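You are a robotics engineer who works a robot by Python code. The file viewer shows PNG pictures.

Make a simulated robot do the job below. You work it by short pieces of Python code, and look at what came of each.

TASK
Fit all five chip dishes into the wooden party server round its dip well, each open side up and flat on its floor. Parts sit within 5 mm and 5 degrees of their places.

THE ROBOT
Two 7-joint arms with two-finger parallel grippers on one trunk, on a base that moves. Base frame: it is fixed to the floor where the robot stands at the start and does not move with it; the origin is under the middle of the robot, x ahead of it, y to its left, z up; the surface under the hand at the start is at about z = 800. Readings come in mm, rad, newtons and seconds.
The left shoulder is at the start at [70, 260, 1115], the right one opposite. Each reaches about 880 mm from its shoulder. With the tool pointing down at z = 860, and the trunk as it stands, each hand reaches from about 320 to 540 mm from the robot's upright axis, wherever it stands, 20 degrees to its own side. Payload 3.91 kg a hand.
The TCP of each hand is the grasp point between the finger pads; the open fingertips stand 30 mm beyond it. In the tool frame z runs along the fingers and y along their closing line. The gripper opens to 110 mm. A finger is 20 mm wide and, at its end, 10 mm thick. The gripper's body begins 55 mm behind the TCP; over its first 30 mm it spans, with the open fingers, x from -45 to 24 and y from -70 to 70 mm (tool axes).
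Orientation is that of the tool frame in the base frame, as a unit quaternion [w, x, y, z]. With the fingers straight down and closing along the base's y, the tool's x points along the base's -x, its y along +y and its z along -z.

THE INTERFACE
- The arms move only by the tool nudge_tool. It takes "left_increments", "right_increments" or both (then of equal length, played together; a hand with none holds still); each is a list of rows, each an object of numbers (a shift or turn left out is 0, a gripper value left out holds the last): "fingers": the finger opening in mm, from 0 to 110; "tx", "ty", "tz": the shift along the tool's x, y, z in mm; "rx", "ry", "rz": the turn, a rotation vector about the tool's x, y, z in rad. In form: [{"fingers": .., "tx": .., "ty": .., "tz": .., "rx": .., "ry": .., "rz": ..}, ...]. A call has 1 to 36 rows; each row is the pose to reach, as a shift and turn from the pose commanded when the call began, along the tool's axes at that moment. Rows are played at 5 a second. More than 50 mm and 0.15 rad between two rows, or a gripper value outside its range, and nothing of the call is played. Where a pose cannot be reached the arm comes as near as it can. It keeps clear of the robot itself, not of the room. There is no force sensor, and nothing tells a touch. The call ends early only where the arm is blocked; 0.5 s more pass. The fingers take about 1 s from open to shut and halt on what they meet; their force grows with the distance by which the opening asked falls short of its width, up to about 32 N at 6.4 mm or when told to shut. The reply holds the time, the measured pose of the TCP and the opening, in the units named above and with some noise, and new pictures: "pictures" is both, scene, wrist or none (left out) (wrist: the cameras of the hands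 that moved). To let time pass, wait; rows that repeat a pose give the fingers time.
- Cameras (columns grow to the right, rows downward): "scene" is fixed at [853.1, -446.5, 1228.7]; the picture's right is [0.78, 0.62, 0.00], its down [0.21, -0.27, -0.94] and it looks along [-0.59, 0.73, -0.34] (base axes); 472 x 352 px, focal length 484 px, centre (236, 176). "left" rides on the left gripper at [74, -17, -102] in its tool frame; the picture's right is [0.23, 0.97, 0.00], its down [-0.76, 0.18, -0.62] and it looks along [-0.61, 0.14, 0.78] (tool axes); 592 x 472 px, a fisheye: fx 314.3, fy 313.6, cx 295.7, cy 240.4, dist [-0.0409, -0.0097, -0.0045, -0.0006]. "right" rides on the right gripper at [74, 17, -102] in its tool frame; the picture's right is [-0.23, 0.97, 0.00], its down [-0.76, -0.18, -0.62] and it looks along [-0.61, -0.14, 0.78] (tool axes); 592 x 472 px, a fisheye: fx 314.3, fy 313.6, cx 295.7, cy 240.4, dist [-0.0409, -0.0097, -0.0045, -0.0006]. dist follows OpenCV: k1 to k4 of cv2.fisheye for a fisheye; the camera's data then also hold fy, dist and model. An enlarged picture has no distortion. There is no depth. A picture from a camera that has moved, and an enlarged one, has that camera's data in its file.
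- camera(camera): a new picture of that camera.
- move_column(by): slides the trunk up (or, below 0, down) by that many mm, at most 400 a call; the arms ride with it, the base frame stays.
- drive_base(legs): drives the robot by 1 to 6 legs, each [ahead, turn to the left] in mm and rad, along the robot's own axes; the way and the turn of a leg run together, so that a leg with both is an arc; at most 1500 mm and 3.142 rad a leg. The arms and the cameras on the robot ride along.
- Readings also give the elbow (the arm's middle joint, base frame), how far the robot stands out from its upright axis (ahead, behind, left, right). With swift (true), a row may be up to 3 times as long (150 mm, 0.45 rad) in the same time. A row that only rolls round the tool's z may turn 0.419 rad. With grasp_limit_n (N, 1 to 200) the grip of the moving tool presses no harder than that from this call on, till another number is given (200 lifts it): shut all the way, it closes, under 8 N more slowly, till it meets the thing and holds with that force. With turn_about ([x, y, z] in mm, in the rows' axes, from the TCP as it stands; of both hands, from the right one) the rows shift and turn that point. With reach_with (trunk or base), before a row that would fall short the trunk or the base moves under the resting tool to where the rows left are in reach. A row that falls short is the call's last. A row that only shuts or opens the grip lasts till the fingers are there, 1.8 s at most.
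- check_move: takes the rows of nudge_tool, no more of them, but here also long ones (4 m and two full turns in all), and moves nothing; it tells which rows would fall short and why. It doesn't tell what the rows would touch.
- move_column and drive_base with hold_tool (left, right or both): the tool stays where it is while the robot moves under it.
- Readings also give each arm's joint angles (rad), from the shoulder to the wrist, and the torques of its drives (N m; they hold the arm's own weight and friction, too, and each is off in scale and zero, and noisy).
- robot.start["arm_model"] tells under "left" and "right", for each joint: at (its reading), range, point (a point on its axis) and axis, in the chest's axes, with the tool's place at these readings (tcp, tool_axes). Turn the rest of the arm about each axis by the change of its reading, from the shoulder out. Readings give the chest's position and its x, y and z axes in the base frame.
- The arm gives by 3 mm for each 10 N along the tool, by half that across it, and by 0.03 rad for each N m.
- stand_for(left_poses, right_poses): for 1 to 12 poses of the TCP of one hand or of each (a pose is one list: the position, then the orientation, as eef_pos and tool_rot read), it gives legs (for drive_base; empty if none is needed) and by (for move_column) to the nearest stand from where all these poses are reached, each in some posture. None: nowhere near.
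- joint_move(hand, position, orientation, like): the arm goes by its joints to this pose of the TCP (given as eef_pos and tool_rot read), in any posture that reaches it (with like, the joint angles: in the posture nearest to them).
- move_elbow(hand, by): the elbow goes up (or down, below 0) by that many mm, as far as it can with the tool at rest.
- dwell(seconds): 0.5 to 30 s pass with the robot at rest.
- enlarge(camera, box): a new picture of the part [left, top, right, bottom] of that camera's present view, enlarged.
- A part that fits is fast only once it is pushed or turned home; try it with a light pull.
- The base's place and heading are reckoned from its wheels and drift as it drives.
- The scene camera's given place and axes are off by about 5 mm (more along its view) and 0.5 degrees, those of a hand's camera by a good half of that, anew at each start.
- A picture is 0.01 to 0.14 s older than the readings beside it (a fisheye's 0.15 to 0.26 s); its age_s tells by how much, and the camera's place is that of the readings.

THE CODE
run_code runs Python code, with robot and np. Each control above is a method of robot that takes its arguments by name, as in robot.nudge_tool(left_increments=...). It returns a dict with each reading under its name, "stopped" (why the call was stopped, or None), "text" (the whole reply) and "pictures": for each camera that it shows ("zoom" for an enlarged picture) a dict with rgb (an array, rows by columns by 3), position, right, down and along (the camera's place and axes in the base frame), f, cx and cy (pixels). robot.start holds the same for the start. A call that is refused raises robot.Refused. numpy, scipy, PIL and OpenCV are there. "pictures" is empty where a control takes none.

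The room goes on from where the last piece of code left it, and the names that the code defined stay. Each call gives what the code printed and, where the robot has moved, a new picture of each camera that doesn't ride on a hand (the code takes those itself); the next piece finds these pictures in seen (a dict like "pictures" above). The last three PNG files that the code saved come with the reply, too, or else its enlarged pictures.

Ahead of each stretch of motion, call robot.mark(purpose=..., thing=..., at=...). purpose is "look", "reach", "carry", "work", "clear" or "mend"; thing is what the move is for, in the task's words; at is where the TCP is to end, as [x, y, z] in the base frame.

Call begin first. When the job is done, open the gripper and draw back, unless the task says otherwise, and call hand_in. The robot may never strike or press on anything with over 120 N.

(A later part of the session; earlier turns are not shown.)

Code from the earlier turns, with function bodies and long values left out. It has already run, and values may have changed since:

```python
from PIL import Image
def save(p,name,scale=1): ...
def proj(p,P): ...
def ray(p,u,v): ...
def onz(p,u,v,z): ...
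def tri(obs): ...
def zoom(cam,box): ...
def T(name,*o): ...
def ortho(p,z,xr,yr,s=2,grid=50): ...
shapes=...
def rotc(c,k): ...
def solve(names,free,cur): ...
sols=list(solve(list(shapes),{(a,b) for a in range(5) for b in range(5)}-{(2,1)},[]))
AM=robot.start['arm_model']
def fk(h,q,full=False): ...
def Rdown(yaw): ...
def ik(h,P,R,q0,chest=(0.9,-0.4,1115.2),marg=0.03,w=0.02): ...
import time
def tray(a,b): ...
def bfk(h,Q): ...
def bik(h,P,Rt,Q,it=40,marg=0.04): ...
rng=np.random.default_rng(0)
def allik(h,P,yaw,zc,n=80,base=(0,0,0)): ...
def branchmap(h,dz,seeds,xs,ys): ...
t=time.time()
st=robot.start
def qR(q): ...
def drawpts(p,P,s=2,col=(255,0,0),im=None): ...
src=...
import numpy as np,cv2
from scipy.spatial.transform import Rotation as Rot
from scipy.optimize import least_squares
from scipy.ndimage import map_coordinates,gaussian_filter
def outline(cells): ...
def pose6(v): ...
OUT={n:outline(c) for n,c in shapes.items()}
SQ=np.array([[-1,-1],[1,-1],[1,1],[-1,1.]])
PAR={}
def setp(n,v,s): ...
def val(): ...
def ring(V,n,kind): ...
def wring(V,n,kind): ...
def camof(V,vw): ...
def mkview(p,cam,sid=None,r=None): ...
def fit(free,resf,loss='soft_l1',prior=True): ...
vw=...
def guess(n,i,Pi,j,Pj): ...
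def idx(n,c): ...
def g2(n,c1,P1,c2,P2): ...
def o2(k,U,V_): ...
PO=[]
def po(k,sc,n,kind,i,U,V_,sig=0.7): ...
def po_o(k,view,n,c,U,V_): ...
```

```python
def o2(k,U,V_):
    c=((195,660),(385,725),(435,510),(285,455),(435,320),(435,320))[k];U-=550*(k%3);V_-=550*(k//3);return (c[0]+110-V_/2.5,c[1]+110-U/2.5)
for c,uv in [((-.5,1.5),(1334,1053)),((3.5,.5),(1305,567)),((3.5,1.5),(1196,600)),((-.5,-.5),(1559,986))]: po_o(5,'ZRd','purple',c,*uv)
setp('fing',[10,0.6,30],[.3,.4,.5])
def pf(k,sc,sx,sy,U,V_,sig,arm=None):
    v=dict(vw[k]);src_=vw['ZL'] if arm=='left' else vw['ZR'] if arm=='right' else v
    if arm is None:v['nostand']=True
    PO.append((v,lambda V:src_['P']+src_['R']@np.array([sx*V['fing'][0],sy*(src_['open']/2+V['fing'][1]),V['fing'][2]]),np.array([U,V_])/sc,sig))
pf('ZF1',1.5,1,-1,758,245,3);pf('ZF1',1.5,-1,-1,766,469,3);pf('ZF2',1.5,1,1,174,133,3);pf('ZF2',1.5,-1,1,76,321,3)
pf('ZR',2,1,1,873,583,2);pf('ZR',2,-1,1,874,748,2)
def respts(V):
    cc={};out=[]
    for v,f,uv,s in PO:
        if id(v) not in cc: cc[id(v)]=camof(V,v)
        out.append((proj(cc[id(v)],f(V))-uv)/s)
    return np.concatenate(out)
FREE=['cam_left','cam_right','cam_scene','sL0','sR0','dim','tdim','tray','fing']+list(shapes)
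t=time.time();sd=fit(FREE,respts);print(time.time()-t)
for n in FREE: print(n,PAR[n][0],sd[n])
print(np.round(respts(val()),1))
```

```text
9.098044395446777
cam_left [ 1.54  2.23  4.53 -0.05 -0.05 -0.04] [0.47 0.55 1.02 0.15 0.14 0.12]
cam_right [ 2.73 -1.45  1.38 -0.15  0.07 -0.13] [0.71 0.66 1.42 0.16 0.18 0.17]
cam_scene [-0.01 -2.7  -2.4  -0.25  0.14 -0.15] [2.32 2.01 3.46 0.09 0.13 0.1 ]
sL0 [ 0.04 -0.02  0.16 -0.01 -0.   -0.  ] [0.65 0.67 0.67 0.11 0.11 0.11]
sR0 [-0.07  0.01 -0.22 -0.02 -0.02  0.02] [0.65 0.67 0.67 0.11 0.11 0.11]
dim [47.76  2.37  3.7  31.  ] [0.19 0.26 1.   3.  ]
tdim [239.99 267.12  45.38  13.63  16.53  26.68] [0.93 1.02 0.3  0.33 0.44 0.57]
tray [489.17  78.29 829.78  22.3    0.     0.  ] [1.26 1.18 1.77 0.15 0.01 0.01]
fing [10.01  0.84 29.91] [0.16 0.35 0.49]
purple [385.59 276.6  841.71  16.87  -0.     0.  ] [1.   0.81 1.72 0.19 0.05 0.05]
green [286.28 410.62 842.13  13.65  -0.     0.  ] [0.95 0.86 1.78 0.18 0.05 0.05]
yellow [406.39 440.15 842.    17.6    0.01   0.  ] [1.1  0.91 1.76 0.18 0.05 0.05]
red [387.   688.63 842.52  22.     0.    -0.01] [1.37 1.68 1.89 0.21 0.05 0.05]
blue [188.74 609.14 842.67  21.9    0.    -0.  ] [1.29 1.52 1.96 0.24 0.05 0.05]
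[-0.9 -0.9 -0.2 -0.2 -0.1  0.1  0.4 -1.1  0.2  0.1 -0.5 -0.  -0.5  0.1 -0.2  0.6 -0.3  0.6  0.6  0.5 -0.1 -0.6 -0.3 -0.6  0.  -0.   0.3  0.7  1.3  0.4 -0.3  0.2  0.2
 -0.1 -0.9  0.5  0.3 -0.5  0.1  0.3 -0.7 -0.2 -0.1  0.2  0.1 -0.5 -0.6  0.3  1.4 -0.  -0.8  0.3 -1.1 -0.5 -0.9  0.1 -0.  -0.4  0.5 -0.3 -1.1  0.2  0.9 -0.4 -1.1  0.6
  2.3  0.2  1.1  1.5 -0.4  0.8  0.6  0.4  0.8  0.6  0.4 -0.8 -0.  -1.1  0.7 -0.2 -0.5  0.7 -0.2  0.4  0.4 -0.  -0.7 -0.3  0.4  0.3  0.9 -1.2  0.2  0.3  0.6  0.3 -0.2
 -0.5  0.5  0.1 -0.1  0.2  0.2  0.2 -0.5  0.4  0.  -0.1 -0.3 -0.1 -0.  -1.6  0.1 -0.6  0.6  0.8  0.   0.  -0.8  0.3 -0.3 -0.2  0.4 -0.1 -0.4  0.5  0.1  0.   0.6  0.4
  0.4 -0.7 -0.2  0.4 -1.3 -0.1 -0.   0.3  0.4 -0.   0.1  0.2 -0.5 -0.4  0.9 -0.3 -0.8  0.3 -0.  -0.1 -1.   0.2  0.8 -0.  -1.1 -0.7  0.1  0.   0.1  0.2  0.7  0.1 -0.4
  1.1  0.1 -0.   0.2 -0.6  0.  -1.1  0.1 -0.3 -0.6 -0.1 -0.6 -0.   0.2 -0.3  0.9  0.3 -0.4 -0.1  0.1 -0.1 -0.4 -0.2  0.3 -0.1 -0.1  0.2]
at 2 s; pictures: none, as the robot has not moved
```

```python
setp('bev',[0.8],[0.5])
def base(n): return n.split('@')[0]
def occluded(V,vw_,q,X,objs):
    C=q['position'];occ=np.zeros(len(X),bool)
    for n in objs:
        R,t=pose6(V[n]);c=(C-t)@R;x=(X-t)@R;d=c-x;L=np.linalg.norm(d,axis=1)
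        for top,bot in ([('ot','ob'),('it','ib'),('wt','wb')] if n=='tray' else [('ot','ob'),('it','ib')]):
            A=ring(V,n,top);z1=A[0,2];z0=ring(V,n,bot)[0,2]
            for i in range(len(A)):
                a=A[i,:2];b=A[(i+1)%len(A),:2];k=0 if abs(a[0]-b[0])<1e-6 else 1
                with np.errstate(all='ignore'): s=(a[k]-x[:,k])/d[:,k]
                h=x+s[:,None]*d;lo,hi=sorted((a[1-k],b[1-k]))
                occ|=(s*L>0.5)&(s<1)&(h[:,1-k]>lo-1)&(h[:,1-k]<hi+1)&(h[:,2]>z0)&(h[:,2]<z1+1.0)&(x[:,2]<z1-1.5)
    hands=[vw_] if 'P' in vw_ else []
    for hd in hands+vw_.get('hands',[]):
        c=(C-hd['P'])@hd['R'];x=(X-hd['P'])@hd['R'];d=c-x;o=hd['open']/2
        bx=[((-12,o-1.5,-60),(12,o+12.5,31.5)),((-12,-o-12.5,-60),(12,-o+1.5,31.5)),((-12,o,-60),(12,o+17,3)),((-12,-o-17,-60),(12,-o,3)),((-46,-72,-95),(25,72,-54))]
        if hd is not vw_: bx.append(((-60,-75,-300),(95,75,-80)))
        for lo,hi in bx:
            with np.errstate(all='ignore'): t1=(np.array(lo)-x)/d;t2=(np.array(hi)-x)/d
            a=np.minimum(t1,t2).max(1);b=np.maximum(t1,t2).min(1);occ|=(a<b)&(b>0)&(a<1)
    return occ
def samples(V,n,step):
    S=[]
    for kind in (['it','ot','wt','ib','wb','ob'] if n=='tray' else ['ot','it']):
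        A=ring(V,n,kind)
        for i in range(len(A)):
            L=np.linalg.norm(A[(i+1)%len(A)]-A[i]);m=max(2,int((L-8)/step))
            for s in np.linspace(5/L,1-5/L,m):S.append((kind,i,s))
    return S
class EO: pass
def epts(V,e,C):
    R,t=pose6(V[e.n]);X=np.zeros((len(e.s),3));Tn=X.copy()
    for kind in e.kinds:
        A=ring(V,e.n,kind);m=e.kind==kind;a=A[e.i[m]];b=A[(e.i[m]+1)%len(A)]
        X[m]=a+(b-a)*e.s[m,None];Tn[m]=(b-a)/np.linalg.norm(b-a,axis=1)[:,None]
    N=np.c_[Tn[:,1],-Tn[:,0],0*Tn[:,0]]*e.sg[:,None]   # wall normal, into the air
    d=(C-t)@R-X;dn=(d*N).sum(1);dz=d[:,2];h=np.hypot(dn,dz);dn/=h;dz/=h
    if e.n!='tray':
        r=V['bev'][0];sil=dn<0
        on=np.where(sil,-r+r*dz,-0.3*r);oz=np.where(sil,-r-r*dn,-0.3*r)
        X=X+N*on[:,None];X[:,2]+=oz
    return X@R.T+t,Tn@R.T,dn
def mkeo(n,S,v):
    e=EO();e.n=n;e.v=v;e.kind=np.array([s[0] for s in S]);e.i=np.array([s[1] for s in S],int);e.s=np.array([s[2] for s in S]);e.kinds=sorted(set(e.kind))
    e.sg=np.array([-1. if k[0]=='i' else 1. for k in e.kind]);return e
def detect(v,n,objs,wmm=1.2,step=5,sig=0.35):
    V=val();q=camof(V,v);S=samples(V,n,step);e=mkeo(n,S,v);X,Tn,dn=epts(V,e,q['position'])
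    H,W=q['rgb'].shape[:2];uv=proj(q,X);t=proj(q,X+Tn)-uv;t/=np.linalg.norm(t,axis=1)[:,None];nr=np.c_[-t[:,1],t[:,0]]
    dep=(X-q['position'])@q['along'];vd=X-q['position'];m3=np.cross(Tn,vd);m3/=np.linalg.norm(m3,axis=1)[:,None]
    ppm=np.abs(((proj(q,X+m3)-uv)*nr).sum(1))
    ok=(dep>20)&(uv[:,0]>8)&(uv[:,0]<W-8)&(uv[:,1]>8)&(uv[:,1]<H-8)&~occluded(V,v,q,X,objs)
    ok&=np.array([k[1]=='t' for k in e.kind])|(dn>0.15)
    if 'g' not in v: v['g']=gaussian_filter(q['rgb'].astype(float),(0.7,0.7,0))
    keep=[];UV=[];NR=[];SG=[]
    for j in np.where(ok)[0]:
        w=max(1.5,wmm*ppm[j]);o=np.arange(-w-1,w+1.01,0.25);tt=np.linspace(-1,1,7)*max(2,1.5*ppm[j])
        G=uv[j]+o[:,None,None]*nr[j]+tt[None,:,None]*t[j]-0.5
        pr=np.stack([map_coordinates(v['g'][...,c],[G[...,1],G[...,0]],order=1,mode='nearest').mean(1) for c in range(3)],-1)
        g=np.linalg.norm(pr[4:]-pr[:-4],axis=1);oo=o[2:-2]
        pk=[i for i in range(1,len(g)-1) if g[i]>=g[i-1] and g[i]>g[i+1] and g[i]>4]
        if not pk: continue
        i=max(pk,key=lambda i:g[i]*np.exp(-0.5*(oo[i]/w)**2*2));dd=0.5*(g[i-1]-g[i+1])/(g[i-1]-2*g[i]+g[i+1])
        keep.append(S[j]);UV.append(uv[j]+nr[j]*(oo[i]+dd*.25));NR.append(nr[j])
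        SG.append(np.hypot(0.3,ppm[j]*sig*(0.5 if n=='tray' else 1 if dn[j]<0 else 1.6)))
    if not keep: return None
    e=mkeo(n,keep,v);e.uv=np.array(UV);e.nr=np.array(NR);e.sig=np.array(SG);return e
def resed(V,ES):
    cc={};out=[]
    for e in ES:
        if id(e.v) not in cc: cc[id(e.v)]=camof(V,e.v)
        q=cc[id(e.v)];out.append(((proj(q,epts(V,e,q['position'])[0])-e.uv)*e.nr).sum(1)/e.sig)
    return np.concatenate(out)
def overlay(v,objs,ES=(),s=1.5,occ=None):
    V=val();q=camof(V,v);im=cv2.resize(q['rgb'],None,fx=s,fy=s,interpolation=cv2.INTER_CUBIC);H,W=im.shape[:2]
    for n in objs:
        e=mkeo(n,samples(V,n,2),v);X,Tn,dn=epts(V,e,q['position'])
        ok=~occluded(V,v,q,X,occ or objs)&((X-q['position'])@q['along']>20)&(np.array([k[1]=='t' for k in e.kind])|(dn>0))
        for u,w in proj(q,X[ok])*s:
            if 0<=u<W-1 and 0<=w<H-1: im[int(w),int(u)]=(0,255,255)
    for e in ES:
        if e.v is v:
            for u,w in e.uv*s:
                if 1<=u<W-1 and 1<=w<H-1: im[int(w)-0:int(w)+2,int(u)-0:int(u)+2]=(255,255,0) if base(e.n)!='yellow' else (255,0,0)
    return im
ALL=['tray']+list(shapes)
pairs=[('ZR','tray'),('ZS','tray'),('ZL','tray'),('ZLb','blue'),('ZLr','red'),('ZLy','yellow'),('ZLg','green'),('ZLp','purple'),('ZRd','purple'),('ZRd','yellow'),('ZRd','green')]
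ES0=[e for e in (detect(vw[k],n,ALL) for k,n in pairs) if e]
print([len(e.s) for e in ES0])
t=time.time();sd=fit(FREE+['bev'],lambda V:np.r_[respts(V),resed(V,ES0)*0.6]);print(time.time()-t)
for n in sd: print(n,PAR[n][0],sd[n])
Image.fromarray(np.hstack([overlay(vw['ZLy'],['yellow'],ES0),overlay(vw['ZLr'],['red'],ES0)])).save('a.png')
Image.fromarray(np.hstack([overlay(vw['ZR'],['tray'],ES0),overlay(vw['ZLp'],['purple'],ES0)])).save('b.png')
```

```text
[489, 522, 434, 155, 184, 172, 143, 194, 194, 171, 141]
11.46405553817749
cam_left [ 1.21  2.2   4.3  -0.08  0.05 -0.02] [0.41 0.49 1.01 0.12 0.13 0.11]
cam_right [ 3.31 -1.48  1.69 -0.13 -0.04 -0.15] [0.57 0.56 1.3  0.11 0.13 0.14]
cam_scene [-0.24 -2.26 -4.47 -0.29  0.15 -0.17] [1.99 1.41 2.49 0.02 0.11 0.05]
sL0 [-0.03 -0.22  0.15  0.   -0.    0.  ] [0.62 0.66 0.65 0.11 0.11 0.11]
sR0 [-0.    0.22 -0.17 -0.04 -0.02  0.01] [0.62 0.66 0.66 0.11 0.11 0.11]
dim [47.87  1.93  3.48 31.  ] [0.14 0.11 0.09 3.  ]
tdim [241.19 268.73  45.97  13.92  16.94  27.05] [0.68 0.75 0.17 0.12 0.09 0.15]
tray [489.95  77.73 828.53  22.27   0.     0.  ] [1.   0.84 1.52 0.12 0.01 0.01]
fing [10.01  0.92 29.89] [0.16 0.34 0.49]
purple [385.99 276.49 840.51  16.94  -0.    -0.01] [0.79 0.58 1.5  0.13 0.05 0.04]
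green [286.02 411.15 840.55  13.65  -0.01  -0.  ] [0.79 0.72 1.51 0.14 0.05 0.05]
yellow [406.89 440.9  840.46  17.59  -0.02  -0.01] [0.91 0.77 1.52 0.14 0.05 0.05]
red [387.02 690.88 840.75  21.91  -0.    -0.  ] [1.2  1.36 1.55 0.15 0.05 0.05]
blue [187.91 610.97 841.36  21.83  -0.01  -0.  ] [1.03 1.23 1.57 0.16 0.05 0.05]
bev [-0.4] [0.2]
at 2 s; pictures: a.png, b.png
```

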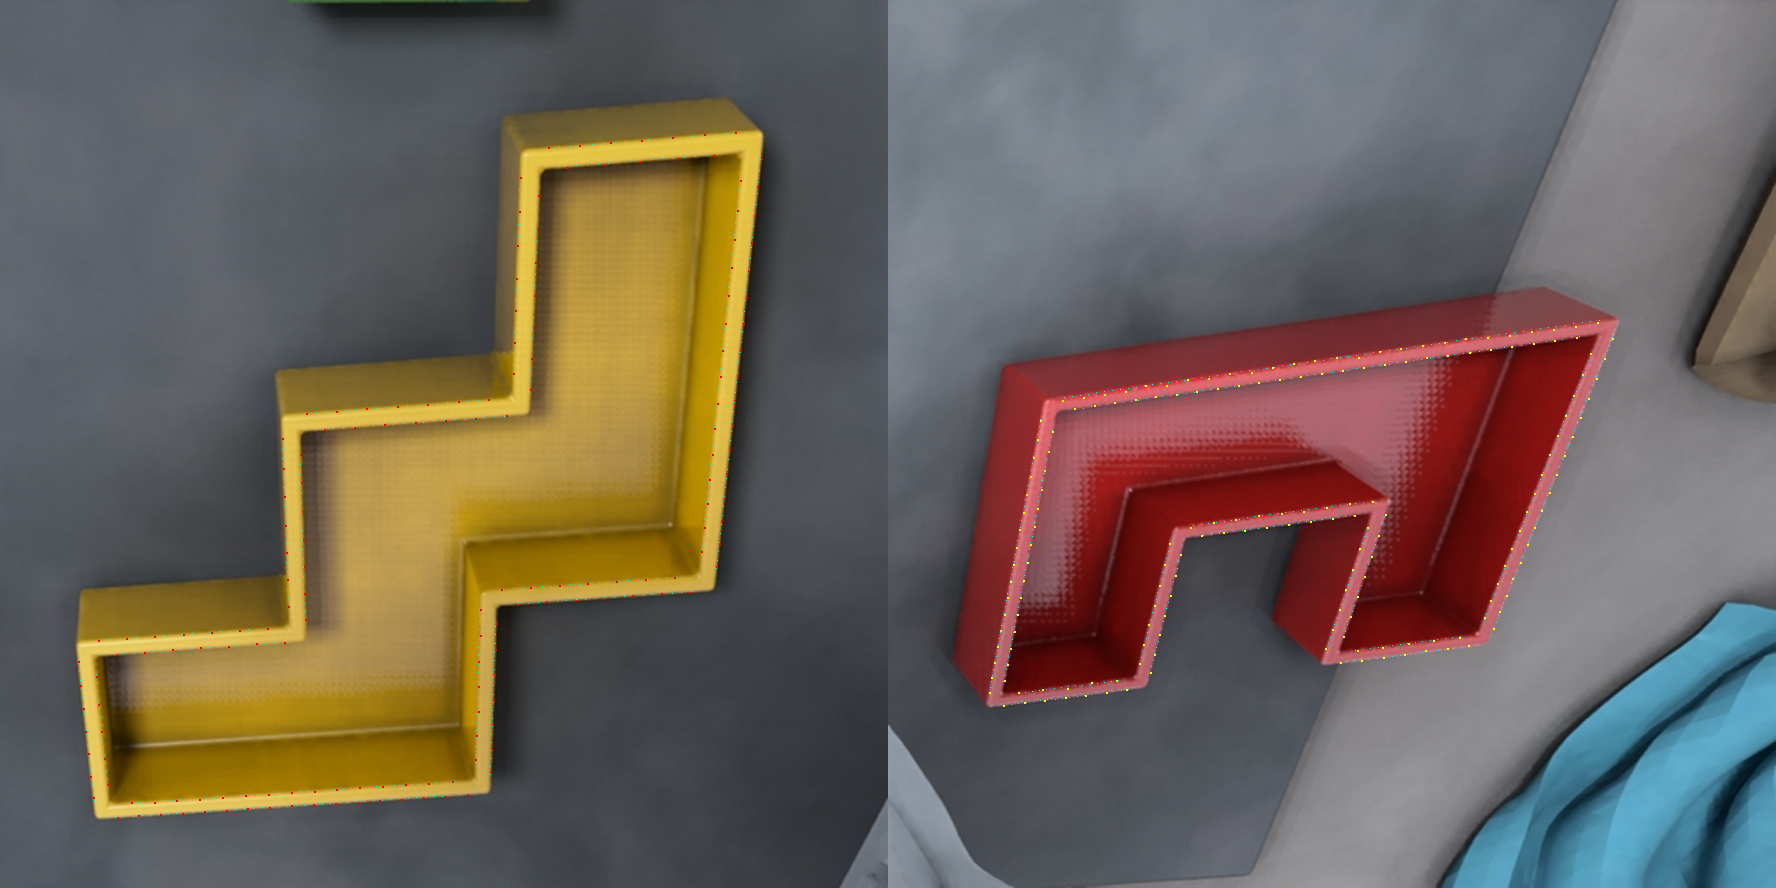

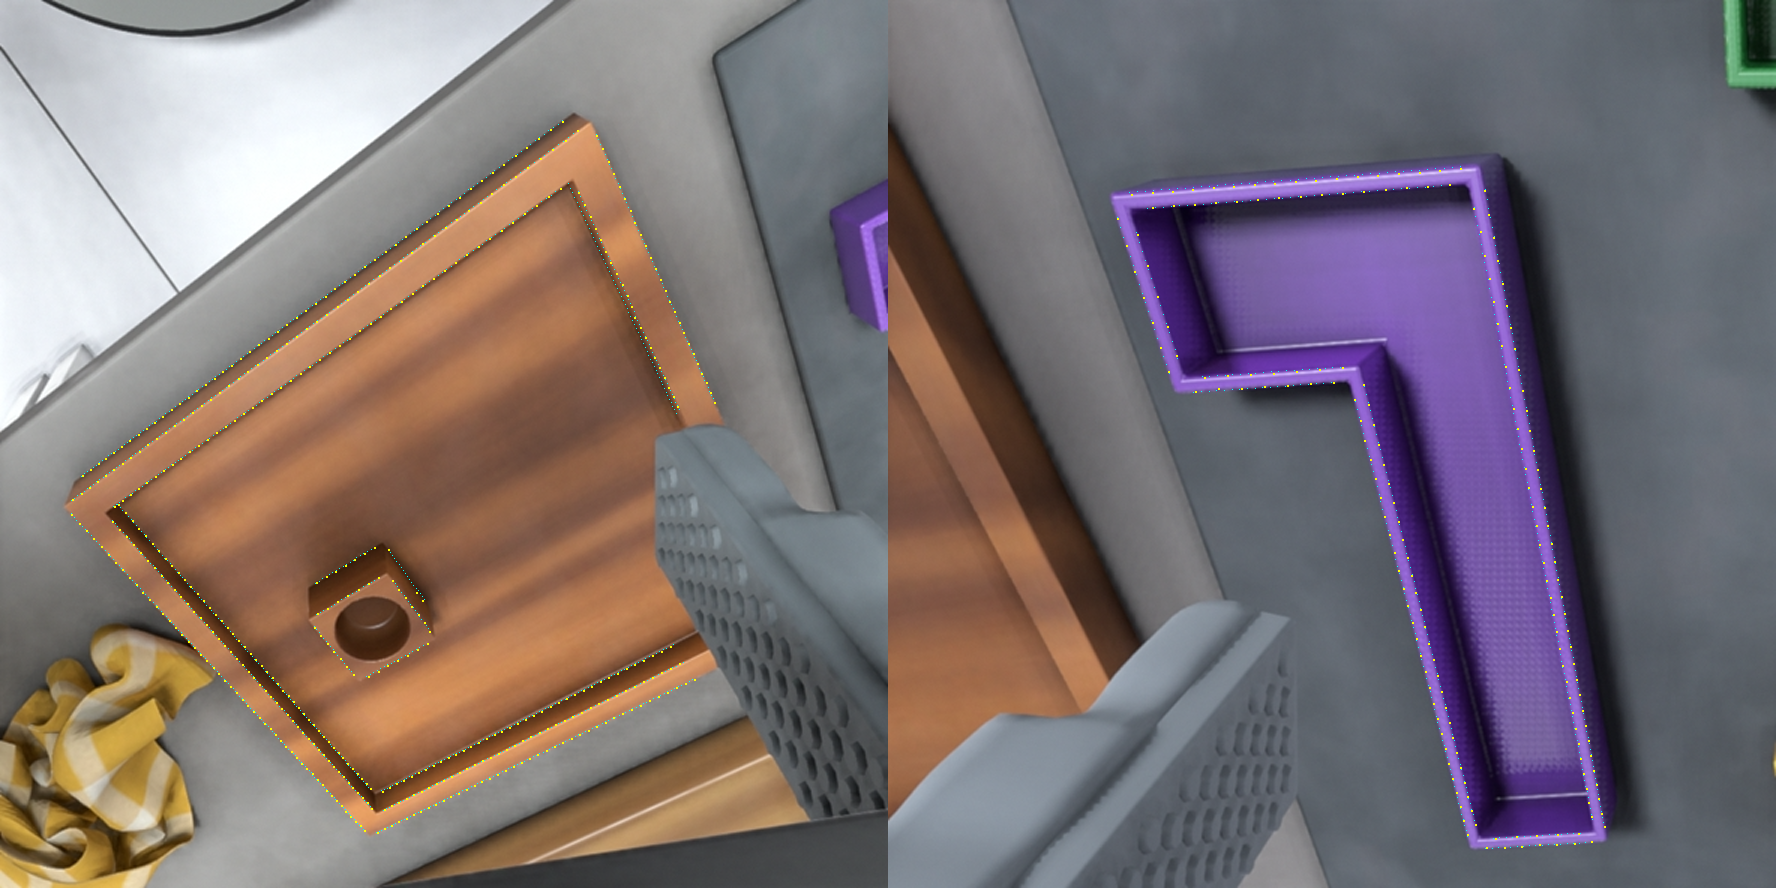

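```python
SOL=sols[0]
def target(V,n,off=(0,0,0)):
    k,da,db,_=SOL[n];R,t=pose6(V['tray']);pt=V['dim'][0]
    p=t+R@np.array([(da-2)*pt+off[0],(db-2)*pt+off[1],V['tdim'][3]])
    return np.array([p[0],p[1],p[2],V['tray'][3]+90*k+off[2],0,0])
def cell2loc(n,a,b):
    k,da,db,_=SOL[n];return np.array(rotc([(a-da,b-db)],(4-k)%4)[0])
# grip: tray cell of the TCP, tool yaw relative to tray at place, turn from pick to place, finger depth
GR={'yellow':((0.9,1.5),-180,90,22),'purple':((2.85,0),-360,-180,11),'green':((3,2.85),-270,0,22),'blue':((0.5,3.15),-270,-180,11),'red':((3,4),-180,-90,22)}
def grip(V,n,pose=None):
    (a,b),yw,turn,dep=GR[n];v=V[n] if pose is None else pose;R,t=pose6(v)
    P=t+R@np.r_[cell2loc(n,a,b)*V['dim'][0],30-dep];return P
def gyaws(V,n):
    (a,b),yw,turn,dep=GR[n];return V[n][3]+yw-turn,V['tray'][3]+yw
V=val()
RG=np.array(AM['left']['range'])
def margin(P,yaw,zc,hd,bxy=(0,0)):
    Rb=Rot.from_euler('z',hd,degrees=True).as_matrix();Pl=Rb.T@(np.array(P)-[bxy[0],bxy[1],zc])
    q7=np.radians(yaw-hd+160)
    Q=np.array([1.95,0.3,-2.1,1.6,-0.8,0.2,0])+rng.normal(size=(40,7))*[.2,.5,.3,.3,.3,.2,.1];Q[:,6]+=q7
    Q,e,pp=bik('left',Pl,Rdown(yaw-hd),Q,it=25,marg=0.0)
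    ok=(e<0.003)&(Q[:,2]<-1)&(Q[:,1]<1.5)&(np.abs(Q[:,6]-q7)<2)
    if not ok.any(): return -1,None
    m=np.minimum(Q-RG[:,0],RG[:,1]-Q).min(1);m[~ok]=-1;i=m.argmax();return m[i],Q[i]
for n in GR: print(n,grip(V,n),grip(V,n,target(V,n)),gyaws(V,n))
for zc in (1250,1300,1350):
  for hd in (0,7,14,21):
    s=''
    for n in GR:
        y0,y1=gyaws(V,n);P0=grip(V,n);P1=grip(V,n,target(V,n))
        s+=' |%s '%n[0]+' '.join('%5.2f'%margin(P+[0,0,dz],y,zc,hd)[0] for P,y in ((P0,y0),(P1,y1)) for dz in (0,70))
    print(zc,'%2d'%hd,s)
```

```text
yellow [459.43 512.8  848.45] [450.29  35.63 850.44] (np.float64(-252.4111224012843), np.float64(-157.7321458300723))
purple [424.7  338.33 859.52] [563.88   4.55 861.44] (np.float64(-163.05987208821676), np.float64(-337.73214583007234))
green [265.12 497.21 848.54] [518.83 133.53 850.44] (np.float64(-256.3502040859338), np.float64(-247.7321458300723))
blue [195.   657.65 860.36] [402.64 101.47 861.45] (np.float64(-68.17210332426876), np.float64(-247.7321458300723))
red [369.16 735.29 848.75] [497.97 184.47 850.45] (np.float64(-68.08540650592784), np.float64(-157.7321458300723))
1250  0  |y  0.43  0.33  0.40  0.42 |p  0.41  0.36  0.18  0.22 |g  0.08 -1.00  0.44  0.43 |b -1.00 -1.00  0.42  0.40 |r  0.44  0.26  0.43  0.40
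1250  7  |y  0.42  0.35  0.30  0.31 |p  0.42  0.39  0.03  0.07 |g  0.39  0.25  0.44  0.43 |b -1.00 -1.00  0.44  0.44 |r  0.44  0.31  0.43  0.43
1250 14  |y  0.42  0.37  0.17  0.18 |p  0.43  0.40 -1.00 -1.00 |g  0.42  0.29  0.31  0.33 |b  0.38  0.16  0.34  0.35 |r  0.40  0.32  0.43  0.43
1250 21  |y  0.43  0.36  0.03  0.05 |p  0.44  0.41 -1.00 -1.00 |g  0.36  0.35  0.14  0.17 |b  0.39  0.28  0.23  0.24 |r  0.34  0.31  0.29  0.31
1300  0  |y  0.47  0.40  0.41  0.42 |p  0.45  0.38  0.14  0.18 |g  0.44 -1.00  0.44  0.43 |b -1.00 -1.00  0.42  0.42 |r  0.56  0.40  0.46  0.43
1300  7  |y  0.47  0.39  0.30  0.30 |p  0.45  0.40 -1.00  0.04 |g  0.50  0.35  0.45  0.44 |b -1.00 -1.00  0.43  0.44 |r  0.51  0.40  0.46  0.43
1300 14  |y  0.47  0.41  0.16  0.18 |p  0.45  0.40 -1.00 -1.00 |g  0.47  0.39  0.29  0.32 |b  0.51  0.32  0.34  0.34 |r  0.37  0.37  0.42  0.43
1300 21  |y  0.43  0.41  0.00  0.03 |p  0.46  0.43 -1.00 -1.00 |g  0.46  0.39  0.10  0.15 |b  0.50  0.37  0.23  0.23 |r  0.14  0.31  0.25  0.30
1350  0  |y  0.56  0.48  0.41  0.41 |p  0.52  0.43  0.07  0.15 |g  0.25  0.40  0.45  0.45 |b -1.00 -1.00  0.44  0.41 |r  0.63  0.52  0.46  0.44
1350  7  |y  0.54  0.37  0.29  0.30 |p  0.47  0.44 -1.00  0.00 |g  0.54  0.45  0.42  0.45 |b  0.43 -1.00  0.43  0.43 |r  0.55  0.40  0.47  0.45
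1350 14  |y  0.50  0.46  0.13  0.16 |p  0.48  0.45 -1.00 -1.00 |g  0.54  0.46  0.24  0.30 |b  0.49  0.46  0.32  0.34 |r  0.29  0.43  0.41  0.43
1350 21  |y  0.40  0.45  0.00  0.01 |p  0.46  0.44 -1.00 -1.00 |g  0.46  0.44  0.01  0.12 |b  0.56  0.45  0.20  0.22 |r -1.00  0.24  0.23  0.29
at 2 s; pictures: none, as the robot has not moved
```

```python
ZC=1290
for n,hd in (('yellow',0),('purple',0),('green',14),('blue',14),('red',14)):
    y0,y1=gyaws(V,n)
    for P,y in ((grip(V,n),y0),(grip(V,n,target(V,n)),y1)):
        m,q=margin(P+[0,0,60],y,ZC,hd);print(n,q,np.round(fk('left',q,True)[2][3]))
y0,y1=gyaws(V,'yellow');Ph=grip(V,'yellow')+[0,0,125]
m,qh=margin(Ph,y0,ZC,0);print(qh)
q0=np.array(st['left_joint angles'])
for s in np.linspace(0,1,11):
    p,R,pp=fk('left',q0+(qh-q0)*s,True);print(np.round(p+[0,0,ZC]),np.round(R[:,2],2),np.round(pp[3]+[0,0,ZC]))
qr=np.array(st['right_joint angles'])
for P,y in (((340,-200,1150),50),((380,-220,1100),60),((380,-220,1326),60),((400,-230,1200),60)):
    Q,e,pp=bik('right',np.array(P)-[0,0,ZC],Rdown(y),qr[None].copy());print(P,Q[0],e,pp[0,3])
```

```text
yellow [ 1.65  1.1  -2.14  1.62 -1.06  0.01 -2.32] [267. 585.  -2.]
yellow [ 1.62  0.01 -2.09  1.73 -1.05 -0.03  0.51] [449. 239.   4.]
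purple [ 1.68  0.84 -2.17  2.05 -1.07 -0.17 -0.13] [342. 524.  11.]
purple [ 1.71 -0.19 -2.36  1.22 -0.82  0.38 -2.81] [437. 166.  29.]
green [ 1.65  1.11 -2.18  2.09 -1.08 -0.22 -2.23] [262. 587.  -2.]
green [ 1.55 -0.08 -2.01  1.26 -1.14  0.11 -1.63] [444. 201. -21.]
blue [ 1.8   1.45 -2.24  1.77 -1.14 -0.06  0.43] [141. 633.  -3.]
blue [ 1.61 -0.06 -2.02  1.78 -1.12 -0.05 -1.18] [446. 209.   1.]
red [ 1.53  0.89 -2.16  0.85 -1.07  0.38  0.2 ] [327. 538. -26.]
red [ 1.61  0.04 -2.11  1.46 -1.04  0.1   0.  ] [449. 250.   0.]
[ 1.89  1.11 -2.25  1.71 -1.16  0.08 -2.27]
[ 356.  430. 1320.] [ 0.  0. -1.] [ 105.  493. 1588.]
[ 339.  496. 1301.] [ 0.1  -0.09 -0.99] [  56.  536. 1550.]
[ 323.  545. 1261.] [ 0.18 -0.17 -0.97] [  23.  573. 1500.]
[ 315.  572. 1204.] [ 0.23 -0.26 -0.94] [   8.  602. 1443.]
[ 320.  577. 1141.] [ 0.24 -0.34 -0.91] [  13.  623. 1386.]
[ 336.  562. 1081.] [ 0.22 -0.4  -0.89] [  36.  635. 1337.]
[ 358.  536. 1031.] [ 0.17 -0.43 -0.89] [  74.  639. 1300.]
[383. 509. 993.] [ 0.1  -0.41 -0.91] [ 121.  636. 1280.]
[408. 491. 969.] [ 0.04 -0.34 -0.94] [ 171.  626. 1278.]
[433. 491. 961.] [ 0.   -0.2  -0.98] [ 218.  610. 1296.]
[459. 513. 973.] [ 0.  0. -1.] [ 256.  589. 1331.]
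(340, -200, 1150) [ 2.03  0.16 -1.48  2.47 -1.43  0.5  -2.96] [0.45] [ 407.97 -290.13  170.17]
(380, -220, 1100) [ 1.64  0.05 -1.43  2.47 -1.43  0.23 -2.96] [0.82] [ 448.28 -249.22   29.05]
(380, -220, 1326) [ 2.05  0.51 -0.66  2.47 -1.43  1.07 -2.96] [0.71] [ 359.04 -429.7   178.53]
(400, -230, 1200) [ 2.    0.52 -1.08  2.47 -1.43  0.61 -2.96] [0.83] [ 373.58 -426.21  156.26]
at 2 s; pictures: none, as the robot has not moved
```

```python
def follow(h,q,poses,zc=ZC,hd=0):
    Rb=Rot.from_euler('z',hd,degrees=True).as_matrix();Q=np.array(q,float)[None];out=[]
    for P,R in poses:
        Q,e,pp=bik(h,Rb.T@(np.array(P)-[0,0,zc]),Rb.T@R,Q.copy(),it=15);out.append((Q[0].copy(),e[0],pp[0,3]))
    return out
P0=np.array([315,36,1326.])
for P,y in (((440,-200,1150),50),((460,-220,1100),60),((450,-200,1200),50),((420,-170,1250),40),((450,-180,1120),0),((450,-220,1130),75)):
    o=follow('right',qr,[(P0+(np.array(P)-P0)*s,Rdown(y*s)) for s in np.linspace(0,1,15)]);print(P,y,o[-1],max(x[1] for x in o))
r=robot.check_move(right_increments=[dict(tx=-135,ty=-256,tz=196,rz=-np.radians(60))]);print(r['text'])
```

```text
(440, -200, 1150) 50 (array([ 2.63, -0.27, -2.53,  2.47, -0.4 , -0.12, -2.96]), np.float64(0.6371276783976093), array([ 269.17, -142.6 ,  300.91])) 0.6371276783976093
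(460, -220, 1100) 60 (array([ 2.02,  0.34, -1.7 ,  2.47, -1.43,  0.03, -2.96]), np.float64(0.8003957764984466), array([ 402.55, -356.02,  155.99])) 0.8003957764984466
(450, -200, 1200) 50 (array([ 2.8 , -0.23, -2.53,  2.44, -0.28,  0.18, -2.96]), np.float64(0.6775234810275672), array([ 216.62, -156.82,  334.47])) 0.6775234810275672
(420, -170, 1250) 40 (array([ 2.93, -0.08, -2.53,  2.26, -0.14,  0.63, -2.96]), np.float64(0.48562557806635404), array([ 174.51, -211.1 ,  361.6 ])) 0.48562557806635404
(450, -180, 1120) 0 (array([ 2.41,  0.2 , -2.53,  2.15, -0.58,  0.36, -2.96]), np.float64(0.03446673684913444), array([ 337.63, -316.65,  263.22])) 0.03446673684913444
(450, -220, 1130) 75 (array([ 1.97,  0.36, -1.44,  2.47, -1.43,  0.1 , -2.96]), np.float64(1.0627304854327757), array([ 403.84, -365.37,  146.99])) 1.0627304854327757
right hand would fall short: row 1 (row 1: joint 3, 7 at its end (1 is at the shoulder); short by 206.0 mm and 0.611 rad; another posture of the arm reaches the last pose; with reach_with the robot looks for a place from which the rows are in reach)
at 2 s; pictures: scene
```

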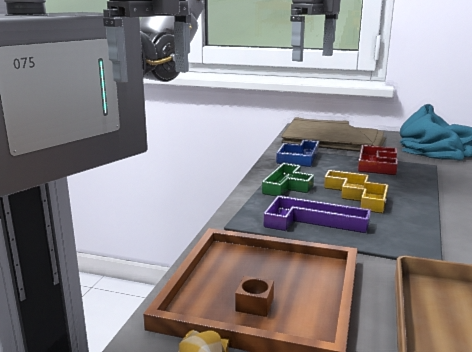

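```python
for P,y in (((400,-150,1230),-8),((400,-130,1230),0),((410,-150,1250),-5),((400,-160,1260),-12)):
    o=follow('right',qr,[(P0+(np.array(P)-P0)*s,Rdown(y*s)) for s in np.linspace(0,1,15)]);print(P,y,o[-1],max(x[1] for x in o))
from scipy.interpolate import CubicSpline,PchipInterpolator
CMD={h:[np.array(st[h+'_eef_pos']),Rdown(0)] for h in ('left','right')}
LAST=dict(st);LOG=[]
def meas(h='left'): return np.array(LAST[h+'_eef_pos']),qR(LAST[h+'_tool_rot'])
def yawof(R,near=0):
    y=np.degrees(np.arctan2(-R[0,1],R[1,1]));return y+360*np.round((near-y)/360)
def upd(r,show=True):
    LAST.update({k:v for k,v in r.items() if k not in('pictures','text')})
    if show:
        P,R=meas();print('t',r.get('time_s'),'stopped',r.get('stopped'),'| L',P,'yaw %.2f'%yawof(R,-180),'z-axis',np.round(R[:,2],4).tolist(),'open',LAST['left_opening'],'q',LAST['left_joint angles'])
        print('   meas-cmd',P-CMD['left'][0],np.degrees(Rot.from_matrix(R@CMD['left'][1].T).as_rotvec()),'chest',LAST['chest position'],'base',LAST['robot x, y, heading'],'tq',LAST['left_joint torques'])
    return r
def torows(h,poses,fing=None):
    P0,R0=CMD[h];rows=[]
    for i,(P,R) in enumerate(poses):
        t=R0.T@(P-P0);w=Rot.from_matrix(R0.T@R).as_rotvec()
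        d=dict(tx=t[0],ty=t[1],tz=t[2],rx=w[0],ry=w[1],rz=w[2]);d={k:float(v) for k,v in d.items()}
        if fing is not None and fing[i] is not None:d['fingers']=float(fing[i])
        rows.append(d)
    return rows
def play(poses,fing=None,h='left',**kw):
    r=getattr(robot,'nudge_tool')(**{h+'_increments':torows(h,poses,fing)},**kw)
    CMD[h]=[np.array(poses[-1][0],float),poses[-1][1]];LOG.append(r['text'])
    if r['stopped']: print(r['text'])
    return upd(r)
def check(poses,h='left'):
    print(robot.check_move(**{h+'_increments':torows(h,poses)})['text'])
def ease(n): 
    s=np.arange(1,n+1)/n;return 0.35*s+0.65*(3*s*s-2*s**3)
def line(P,R,n,h='left'):
    P0,R0=CMD[h];w=Rot.from_matrix(R@R0.T).as_rotvec()
    return [(P0+(np.array(P)-P0)*s,Rot.from_rotvec(w*s).as_matrix()@R0) for s in ease(n)]
check(line([400,-150,1230-175],Rdown(-8),8,'right'),'right')
check(line([400,-150,1150],Rdown(-8),8,'right'),'right')
```

```text
(400, -150, 1230) -8 (array([ 2.2 ,  0.44, -1.62,  2.18, -1.41,  0.59, -2.8 ]), np.float64(6.852985926521073e-16), array([ 358.48, -392.52,  208.33])) 7.720656596596278e-16
(400, -130, 1230) 0 (array([ 2.2 ,  0.38, -1.63,  2.15, -1.38,  0.59, -2.91]), np.float64(3.8009400206906663e-16), array([ 363.14, -373.46,  212.98])) 6.070868235442258e-16
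(410, -150, 1250) -5 (array([ 2.24,  0.43, -1.64,  2.11, -1.43,  0.63, -2.92]), np.float64(6.309241283193499e-16), array([ 350.16, -389.6 ,  221.12])) 6.66943417529014e-16
(400, -160, 1260) -12 (array([ 2.28,  0.46, -1.64,  2.14, -1.43,  0.67, -2.79]), np.float64(4.523914882377445e-16), array([ 339.37, -400.32,  227.9 ])) 7.093992449242814e-16
every row is in reach
every row is in reach
at 2 s; pictures: scene
```

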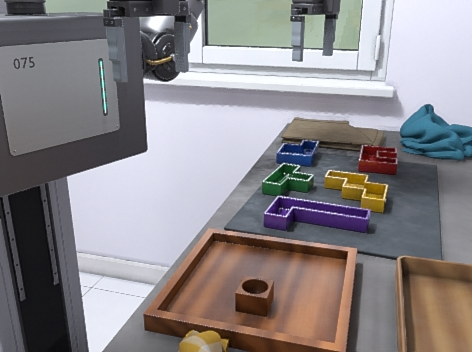

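```python
def quat(R):
    q=Rot.from_matrix(R).as_quat();return [float(q[3]),float(q[0]),float(q[1]),float(q[2])]
def fl(P): return [float(x) for x in P]
robot.mark(purpose='reach',thing='yellow chip dish',at=fl(grip(V,'yellow')))
r=robot.move_column(by=175)
for h in CMD: CMD[h][0]=CMD[h][0]+[0,0,175]
upd(r)
r=play(line([400,-150,1230],Rdown(-8),8,'right'),h='right');print(r['right_eef_pos'],r['right_joint angles'],r['right_elbow'])
r=robot.joint_move(hand='left',position=fl(Ph),orientation=quat(Rdown(y0)),like=fl(qh))
CMD['left']=[Ph.copy(),Rdown(y0)];upd(r);print(r['text'])
L1=robot.camera(camera='left')['pictures']['left'];R1=robot.camera(camera='right')['pictures']['right']
Image.fromarray(np.hstack([L1['rgb'],R1['rgb']])).resize((1776,708),Image.LANCZOS).save('a.png')
```

```text
t 4.7 stopped None | L [ 356.2  431.5 1319.1] yaw -359.89 z-axis [0.0, 0.0, -1.0] open 109.9 q [-0.016, 2.459, 0.3, 2.066, -1.225, 0.869, 2.381]
   meas-cmd [ 0.3  1.5 -0.3] [0.   0.   0.11] chest [-0.5, 0.8, 1286.5] base [0.7, -1.4, 0.001] tq [9.38, 10.94, 4.74, -4.92, -0.19, 0.13, 0.09]
t 6.7 stopped None | L [ 357.3  429.2 1319.1] yaw -359.89 z-axis [0.0, 0.0, -1.0] open 109.9 q [-0.017, 2.454, 0.3, 2.073, -1.222, 0.862, 2.388]
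   meas-cmd [ 1.4 -0.8 -0.3] [0.   0.   0.11] chest [-0.1, -0.1, 1290.6] base [0.7, -1.4, 0.001] tq [8.5, 11.18, 4.74, -4.31, -0.13, -0.01, 0.11]
[400.0, -150.8, 1229.1] [2.337, 0.422, -1.827, 2.187, -1.206, 0.609, -2.784] [333.3, -388.4, 1533.2]
t 12.2 stopped None | L [459.9 513.8 974.3] yaw -252.43 z-axis [-0.0028, -0.0004, -1.0] open 109.9 q [1.843, 1.126, -2.183, 1.702, -1.194, 0.07, -2.281]
   meas-cmd [0.47 1.   0.85] [-0.02  0.16 -0.02] chest [-0.5, 0.6, 1290.6] base [0.7, -1.5, 0.001] tq [15.8, -5.11, 7.32, -0.5, -0.01, -0.03, 0.04]
time_s: 12.2
left_eef_pos: [459.9, 513.8, 974.3]
left_tool_rot: [0.001, 0.807, -0.591, -0.001]
left_opening: 109.9
left_joint angles: [1.843, 1.126, -2.183, 1.702, -1.194, 0.07, -2.281]
left_joint torques: [15.8, -5.11, 7.32, -0.5, -0.01, -0.03, 0.04]
left_elbow: [251.0, 592.5, 1327.2]
right_eef_pos: [398.4, -150.7, 1228.4]
right_tool_rot: [0.0, 0.07, 0.998, -0.002]
right_opening: 110.1
right_joint angles: [2.334, 0.422, -1.822, 2.19, -1.213, 0.604, -2.782]
right_joint torques: [15.62, -0.37, 6.24, -3.39, 0.14, 0.04, 0.12]
right_elbow: [332.1, -385.8, 1534.4]
trunk travel left (down, up): [-800.0, 140.0]
robot x, y, heading: [0.7, -1.5, 0.001]
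stands out: [529.0, 284.0, 668.0, 455.0]
chest position: [-0.5, 0.6, 1290.6]
chest axes: [[1.0, 0.0, 0.0001], [0.0, 1.0, -0.0002], [-0.0001, 0.0002, 1.0]]
at 12 s; pictures: scene, a.png
```

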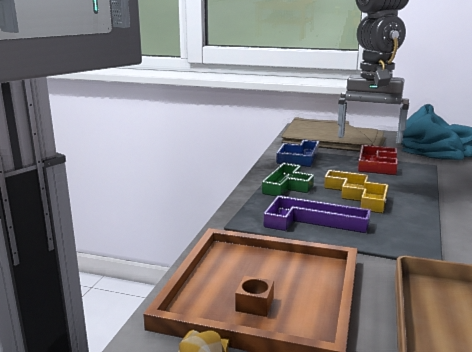

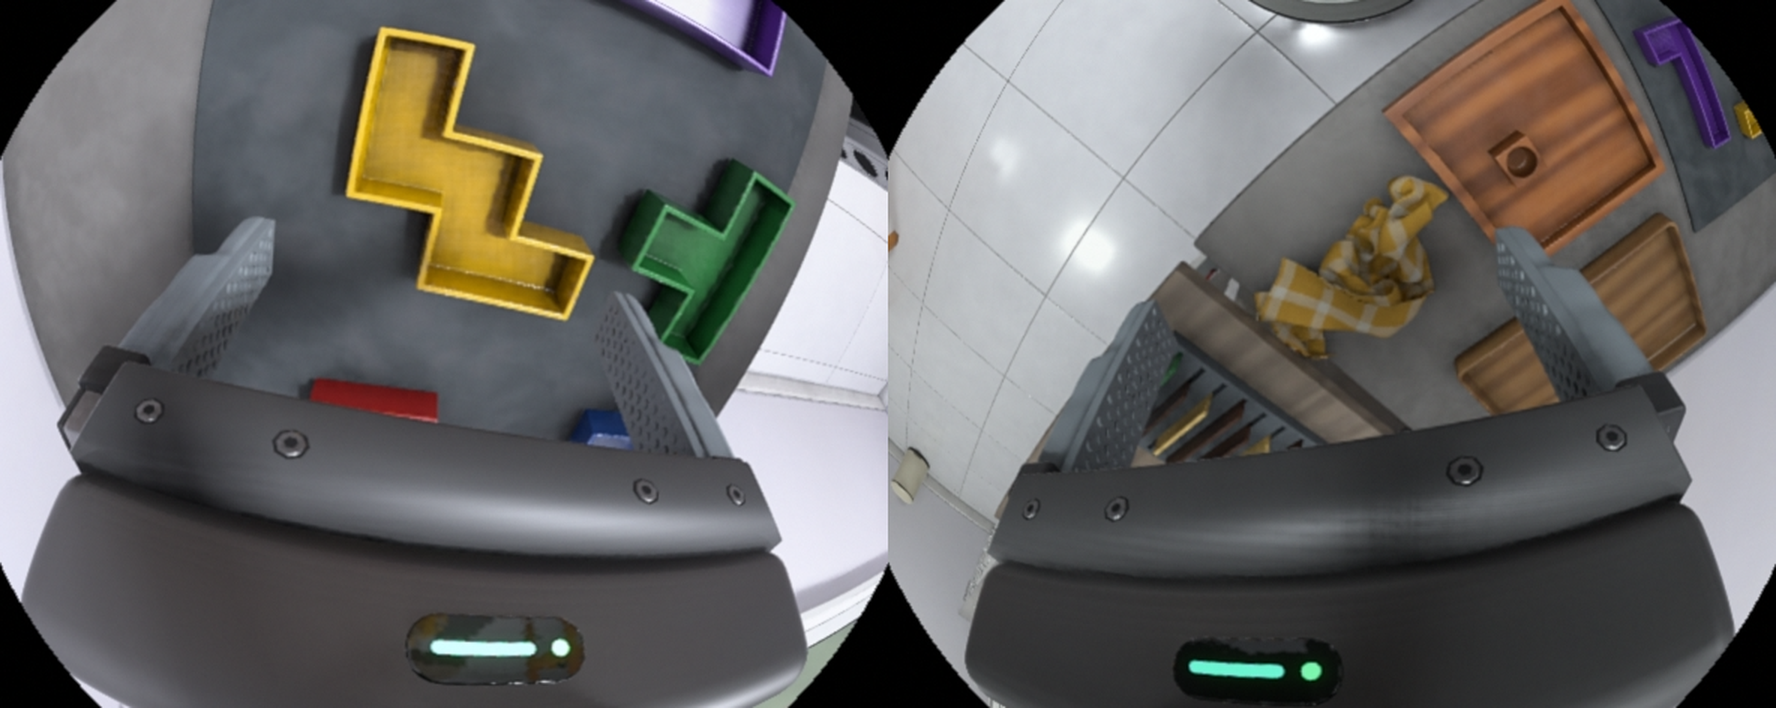

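```python
NS=[0]
def newstand(cam):
    NS[0]+=1;sid='s%s%d'%(cam[0].upper(),NS[0]);p=robot.camera(camera=cam)['pictures'][cam]
    return mkview(p,cam,sid if cam!='scene' else None,LAST)
def shoot(full,X,pad=8):
    q=camof(val(),full);X=np.asarray(X);X=X[(X-q['position'])@q['along']>10];uv=proj(q,X);H,W=q['rgb'].shape[:2]
    lo=np.maximum(uv.min(0)-pad,0);hi=np.minimum(uv.max(0)+pad,[W,H])
    if (hi-lo).min()<12: return None
    v={k:x for k,x in full.items() if k!='g'};v['p']=zoom(full['cam'],[lo[0],lo[1],hi[0],hi[1]]);return v
def dense(V,n,kind='ot'):
    A=wring(V,n,kind);return np.concatenate([A+(np.roll(A,-1,0)-A)*s for s in np.linspace(0,1,8,endpoint=False)])
def coarse(v,n,objs,rng_=4.0):
    # image shift that best lays the model's rim edges on the picture's edges, as a move of the stand
    V=val();q=camof(V,v);e=mkeo(n,[s for s in samples(V,n,3) if s[0][1]=='t'],v);X,Tn,dn=epts(V,e,q['position']);ok=~occluded(V,v,q,X,objs);X=X[ok];Tn=Tn[ok]
    g=gaussian_filter(q['rgb'].astype(float),(1.2,1.2,0));gy,gx=np.gradient(g,axis=(0,1))
    t=proj(q,X+Tn)-proj(q,X);t/=np.linalg.norm(t,axis=1)[:,None];best=(-1,None);H,W=g.shape[:2]
    for dx in np.arange(-rng_,rng_+.01,.4):
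        for dy in np.arange(-rng_,rng_+.01,.4):
            uv=np.floor(proj(q,X+[dx,dy,0])).astype(int);m=(uv[:,0]>=0)&(uv[:,0]<W)&(uv[:,1]>=0)&(uv[:,1]<H);u=uv[m]
            sc=np.sqrt(np.linalg.norm(gx[u[:,1],u[:,0]]*-t[m,1:2]+gy[u[:,1],u[:,0]]*t[m,0:1],axis=1)).sum()
            if sc>best[0]:best=(sc,np.array([dx,dy,0]))
    return best[1]
V=val()
fL=newstand('left');fR=newstand('right')
vy=shoot(fL,dense(V,'yellow'));vg=shoot(fL,dense(V,'green'));vt=shoot(fR,dense(V,'tray'))
for v,n in ((vy,'yellow'),(vg,'green'),(vt,'tray')): print(n,v['p']['f'],coarse(v,n,ALL))
Image.fromarray(np.hstack([overlay(vy,['yellow']),overlay(vt,['tray'])])).save('a.png')
```

```text
yellow 628.3 [-2.  -1.6  0. ]
green 781.3 [-2.4 -1.2  0. ]
tray 286.9 [-0.4  2.4  0. ]
at 12 s; pictures: a.png
```

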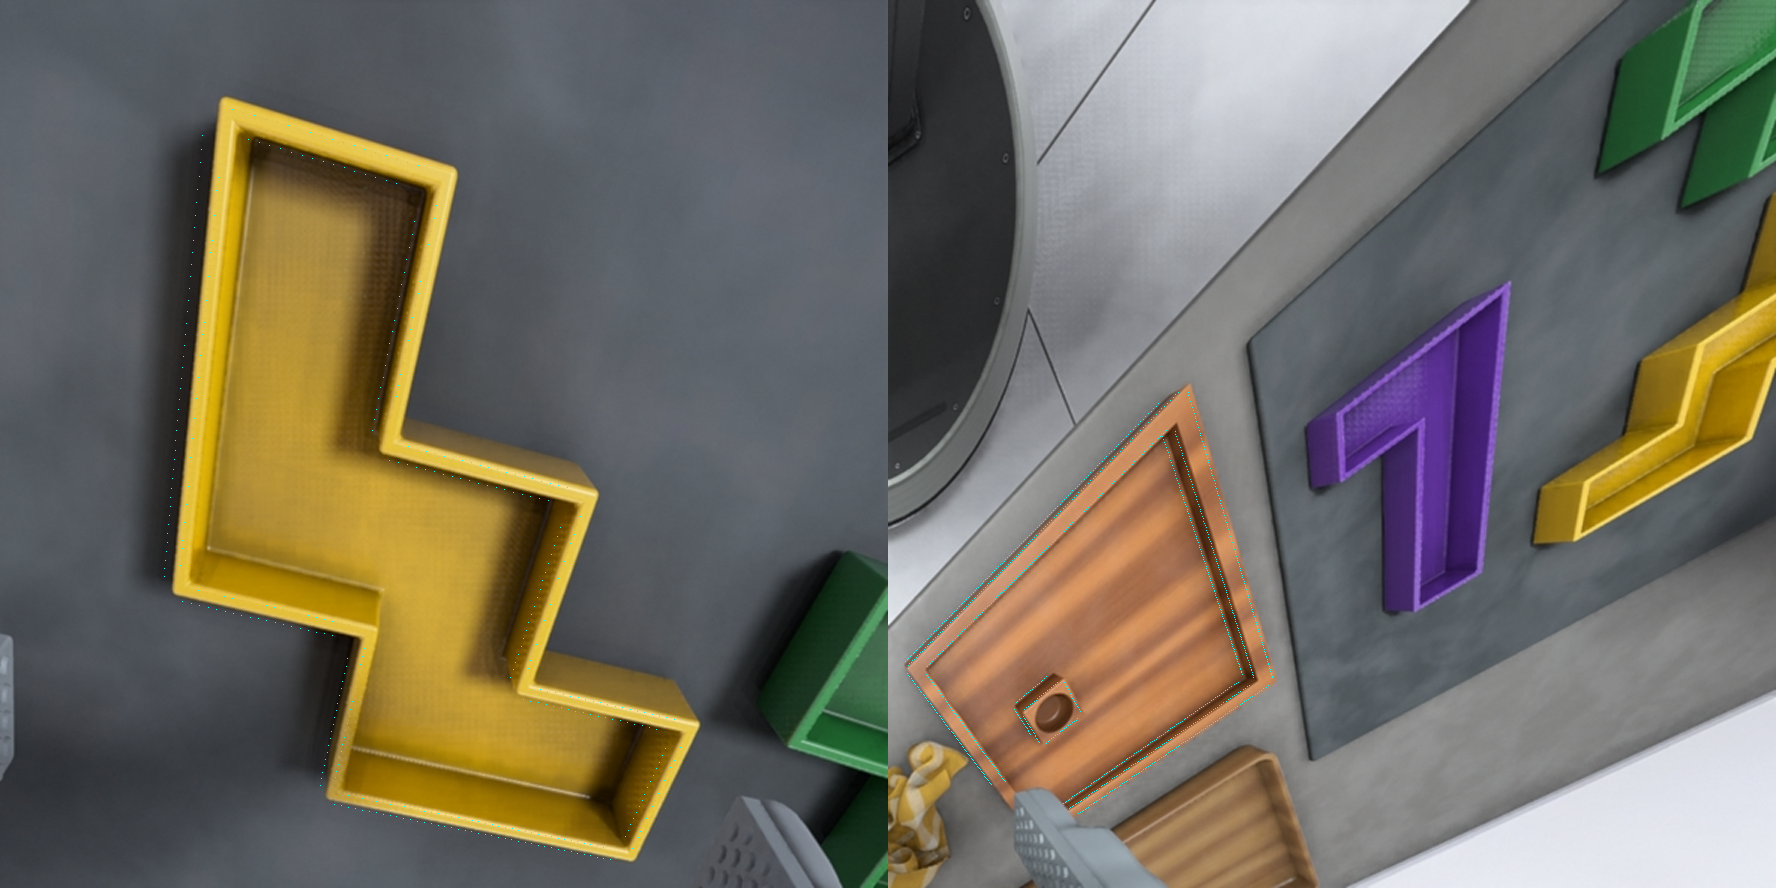

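```python
def coarse(v,n,objs,rng_=5.0,rz=8):
    V=val();q=camof(V,v);e=mkeo(n,[s for s in samples(V,n,4) if s[0][1]=='t'],v);X,Tn,dn=epts(V,e,q['position']);ok=~occluded(V,v,q,X,objs);X=X[ok];Tn=Tn[ok]
    H,W=q['rgb'].shape[:2];uv=proj(q,X);m=(uv[:,0]>=0)&(uv[:,0]<W)&(uv[:,1]>=0)&(uv[:,1]<H);X=X[m];Tn=Tn[m]
    ppm=q['f']/np.mean((X-q['position'])@q['along']);sg=max(1,0.45*ppm)
    g=gaussian_filter(q['rgb'].astype(float),(sg,sg,0));gy,gx=np.gradient(g,axis=(0,1))
    t=proj(q,X+Tn)-proj(q,X);t/=np.linalg.norm(t,axis=1)[:,None];best=(-1,None)
    vd=X.mean(0)-q['position'];vd/=vd[2];a=np.arange(-rng_,rng_+.01,.5);D0=np.array([[x,y,0] for x in a for y in a])
    for dz in np.arange(-rz,rz+.1,1.5):
        D=D0+vd*dz;uv=np.floor(proj(q,X[None]+D[:,None])).astype(int);u=np.clip(uv[...,0],0,W-1);w=np.clip(uv[...,1],0,H-1)
        sc=np.sqrt(np.linalg.norm(gx[w,u]*-t[None,:,1:2]+gy[w,u]*t[None,:,0:1],axis=2)).sum(1);i=sc.argmax()
        if sc[i]>best[0]:best=(sc[i],D[i])
    return best[1]
def lock(vs,n,objs,rng_=5.0,rz=8,tilt=0.05,keep=False,co=True):
    # fits the object alone to these views, returns the edge points; the pose is put back unless keep
    old=[x.copy() for x in PAR[n]]
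    if co: PAR[n][0]=PAR[n][0]+np.r_[coarse(vs[0],n,objs,rng_,rz),0,0,0]
    PAR[n][1]=PAR[n][0].copy();PAR[n][1][4:]=old[1][4:];PAR[n][2]=np.array([10,10,10,5,tilt,tilt])
    for w in (1.8,1.2,0.8):
        ES=[e for e in (detect(v,n,objs,w) for v in vs) if e];sd=fit([n],lambda V:resed(V,ES))
    rs=resed(val(),ES);new=PAR[n][0].copy()
    print('lock',n,new,'shift',new-old[0],'sd',sd[n],'n',len(rs),'mad %.2f'%np.median(np.abs(rs)))
    if not keep: PAR[n]=old
    return ES,new
ES1=[]
for v,n in ((vy,'yellow'),(vg,'green'),(vt,'tray'),(vt,'purple')): ES1+=lock([v],n,ALL)[0]
FREE+=[fL['sid'],fR['sid'],'bev']
t=time.time();sd=fit(FREE,lambda V:np.r_[respts(V),resed(V,ES0+ES1)*0.6]);print(time.time()-t)
for n in sd: print(n,PAR[n][0],sd[n])
Image.fromarray(np.hstack([overlay(vy,['yellow'],ES1),overlay(vg,['green'],ES1)])).save('a.png')
```

```text
lock yellow [404.78 439.16 840.65  17.44  -0.02  -0.  ] shift [-2.12 -1.74  0.2  -0.15  0.    0.01] sd [0.08 0.08 0.19 0.05 0.05 0.05] n 174 mad 0.18
lock green [284.03 409.85 841.04  13.43  -0.01  -0.01] shift [-1.99 -1.3   0.48 -0.22 -0.   -0.  ] sd [0.26 0.07 0.28 0.08 0.05 0.05] n 137 mad 0.17
lock tray [489.83  79.63 829.85  22.2   -0.08  -0.03] shift [-0.12  1.9   1.33 -0.07 -0.08 -0.03] sd [0.04 0.06 0.13 0.02 0.04 0.03] n 510 mad 0.28
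lock purple [385.9  277.87 842.16  16.94  -0.01  -0.01] shift [-0.09  1.38  1.65  0.   -0.01 -0.  ] sd [0.11 0.52 0.58 0.07 0.05 0.05] n 196 mad 0.25
16.89483880996704
cam_left [ 0.98  2.11  4.08 -0.12  0.09 -0.09] [0.36 0.46 0.83 0.1  0.1  0.1 ]
cam_right [ 3.63 -1.62  2.59 -0.09 -0.02 -0.19] [0.49 0.51 1.13 0.09 0.1  0.11]
cam_scene [-0.13 -3.78 -0.26 -0.29  0.13 -0.18] [1.52 1.05 1.43 0.02 0.08 0.04]
sL0 [-0.21 -0.85 -0.16 -0.    0.05 -0.06] [0.55 0.5  0.52 0.09 0.1  0.08]
sR0 [-0.36  0.79  0.51 -0.04 -0.06 -0.01] [0.46 0.46 0.53 0.08 0.09 0.08]
dim [47.64  1.92  3.48 31.  ] [0.08 0.1  0.09 3.  ]
tdim [240.02 267.42  45.78  13.89  16.87  26.93] [0.39 0.44 0.13 0.12 0.07 0.14]
tray [488.83  78.59 830.44  22.29   0.     0.  ] [0.65 0.56 1.07 0.09 0.01 0.01]
fing [10.01  0.97 29.91] [0.16 0.29 0.48]
purple [385.28 276.33 842.33  16.96  -0.    -0.02] [0.49 0.44 1.07 0.1  0.05 0.04]
green [285.77 410.33 842.36  13.67  -0.01  -0.  ] [0.5  0.51 1.07 0.11 0.05 0.05]
yellow [406.   439.92 842.35  17.61  -0.02  -0.01] [0.49 0.52 1.07 0.1  0.05 0.05]
red [386.18 688.72 842.53  21.94  -0.    -0.  ] [0.71 0.87 1.14 0.13 0.05 0.05]
blue [188.05 609.13 843.14  21.85  -0.01  -0.  ] [0.7  0.8  1.15 0.13 0.05 0.05]
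sL1 [ 0.4   0.6   0.37  0.07 -0.01  0.08] [0.6  0.55 0.5  0.1  0.1  0.08]
sR2 [ 0.16 -0.56 -0.81  0.01  0.05  0.03] [0.56 0.58 0.53 0.09 0.09 0.08]
bev [-0.4] [0.18]
at 12 s; pictures: a.png
```

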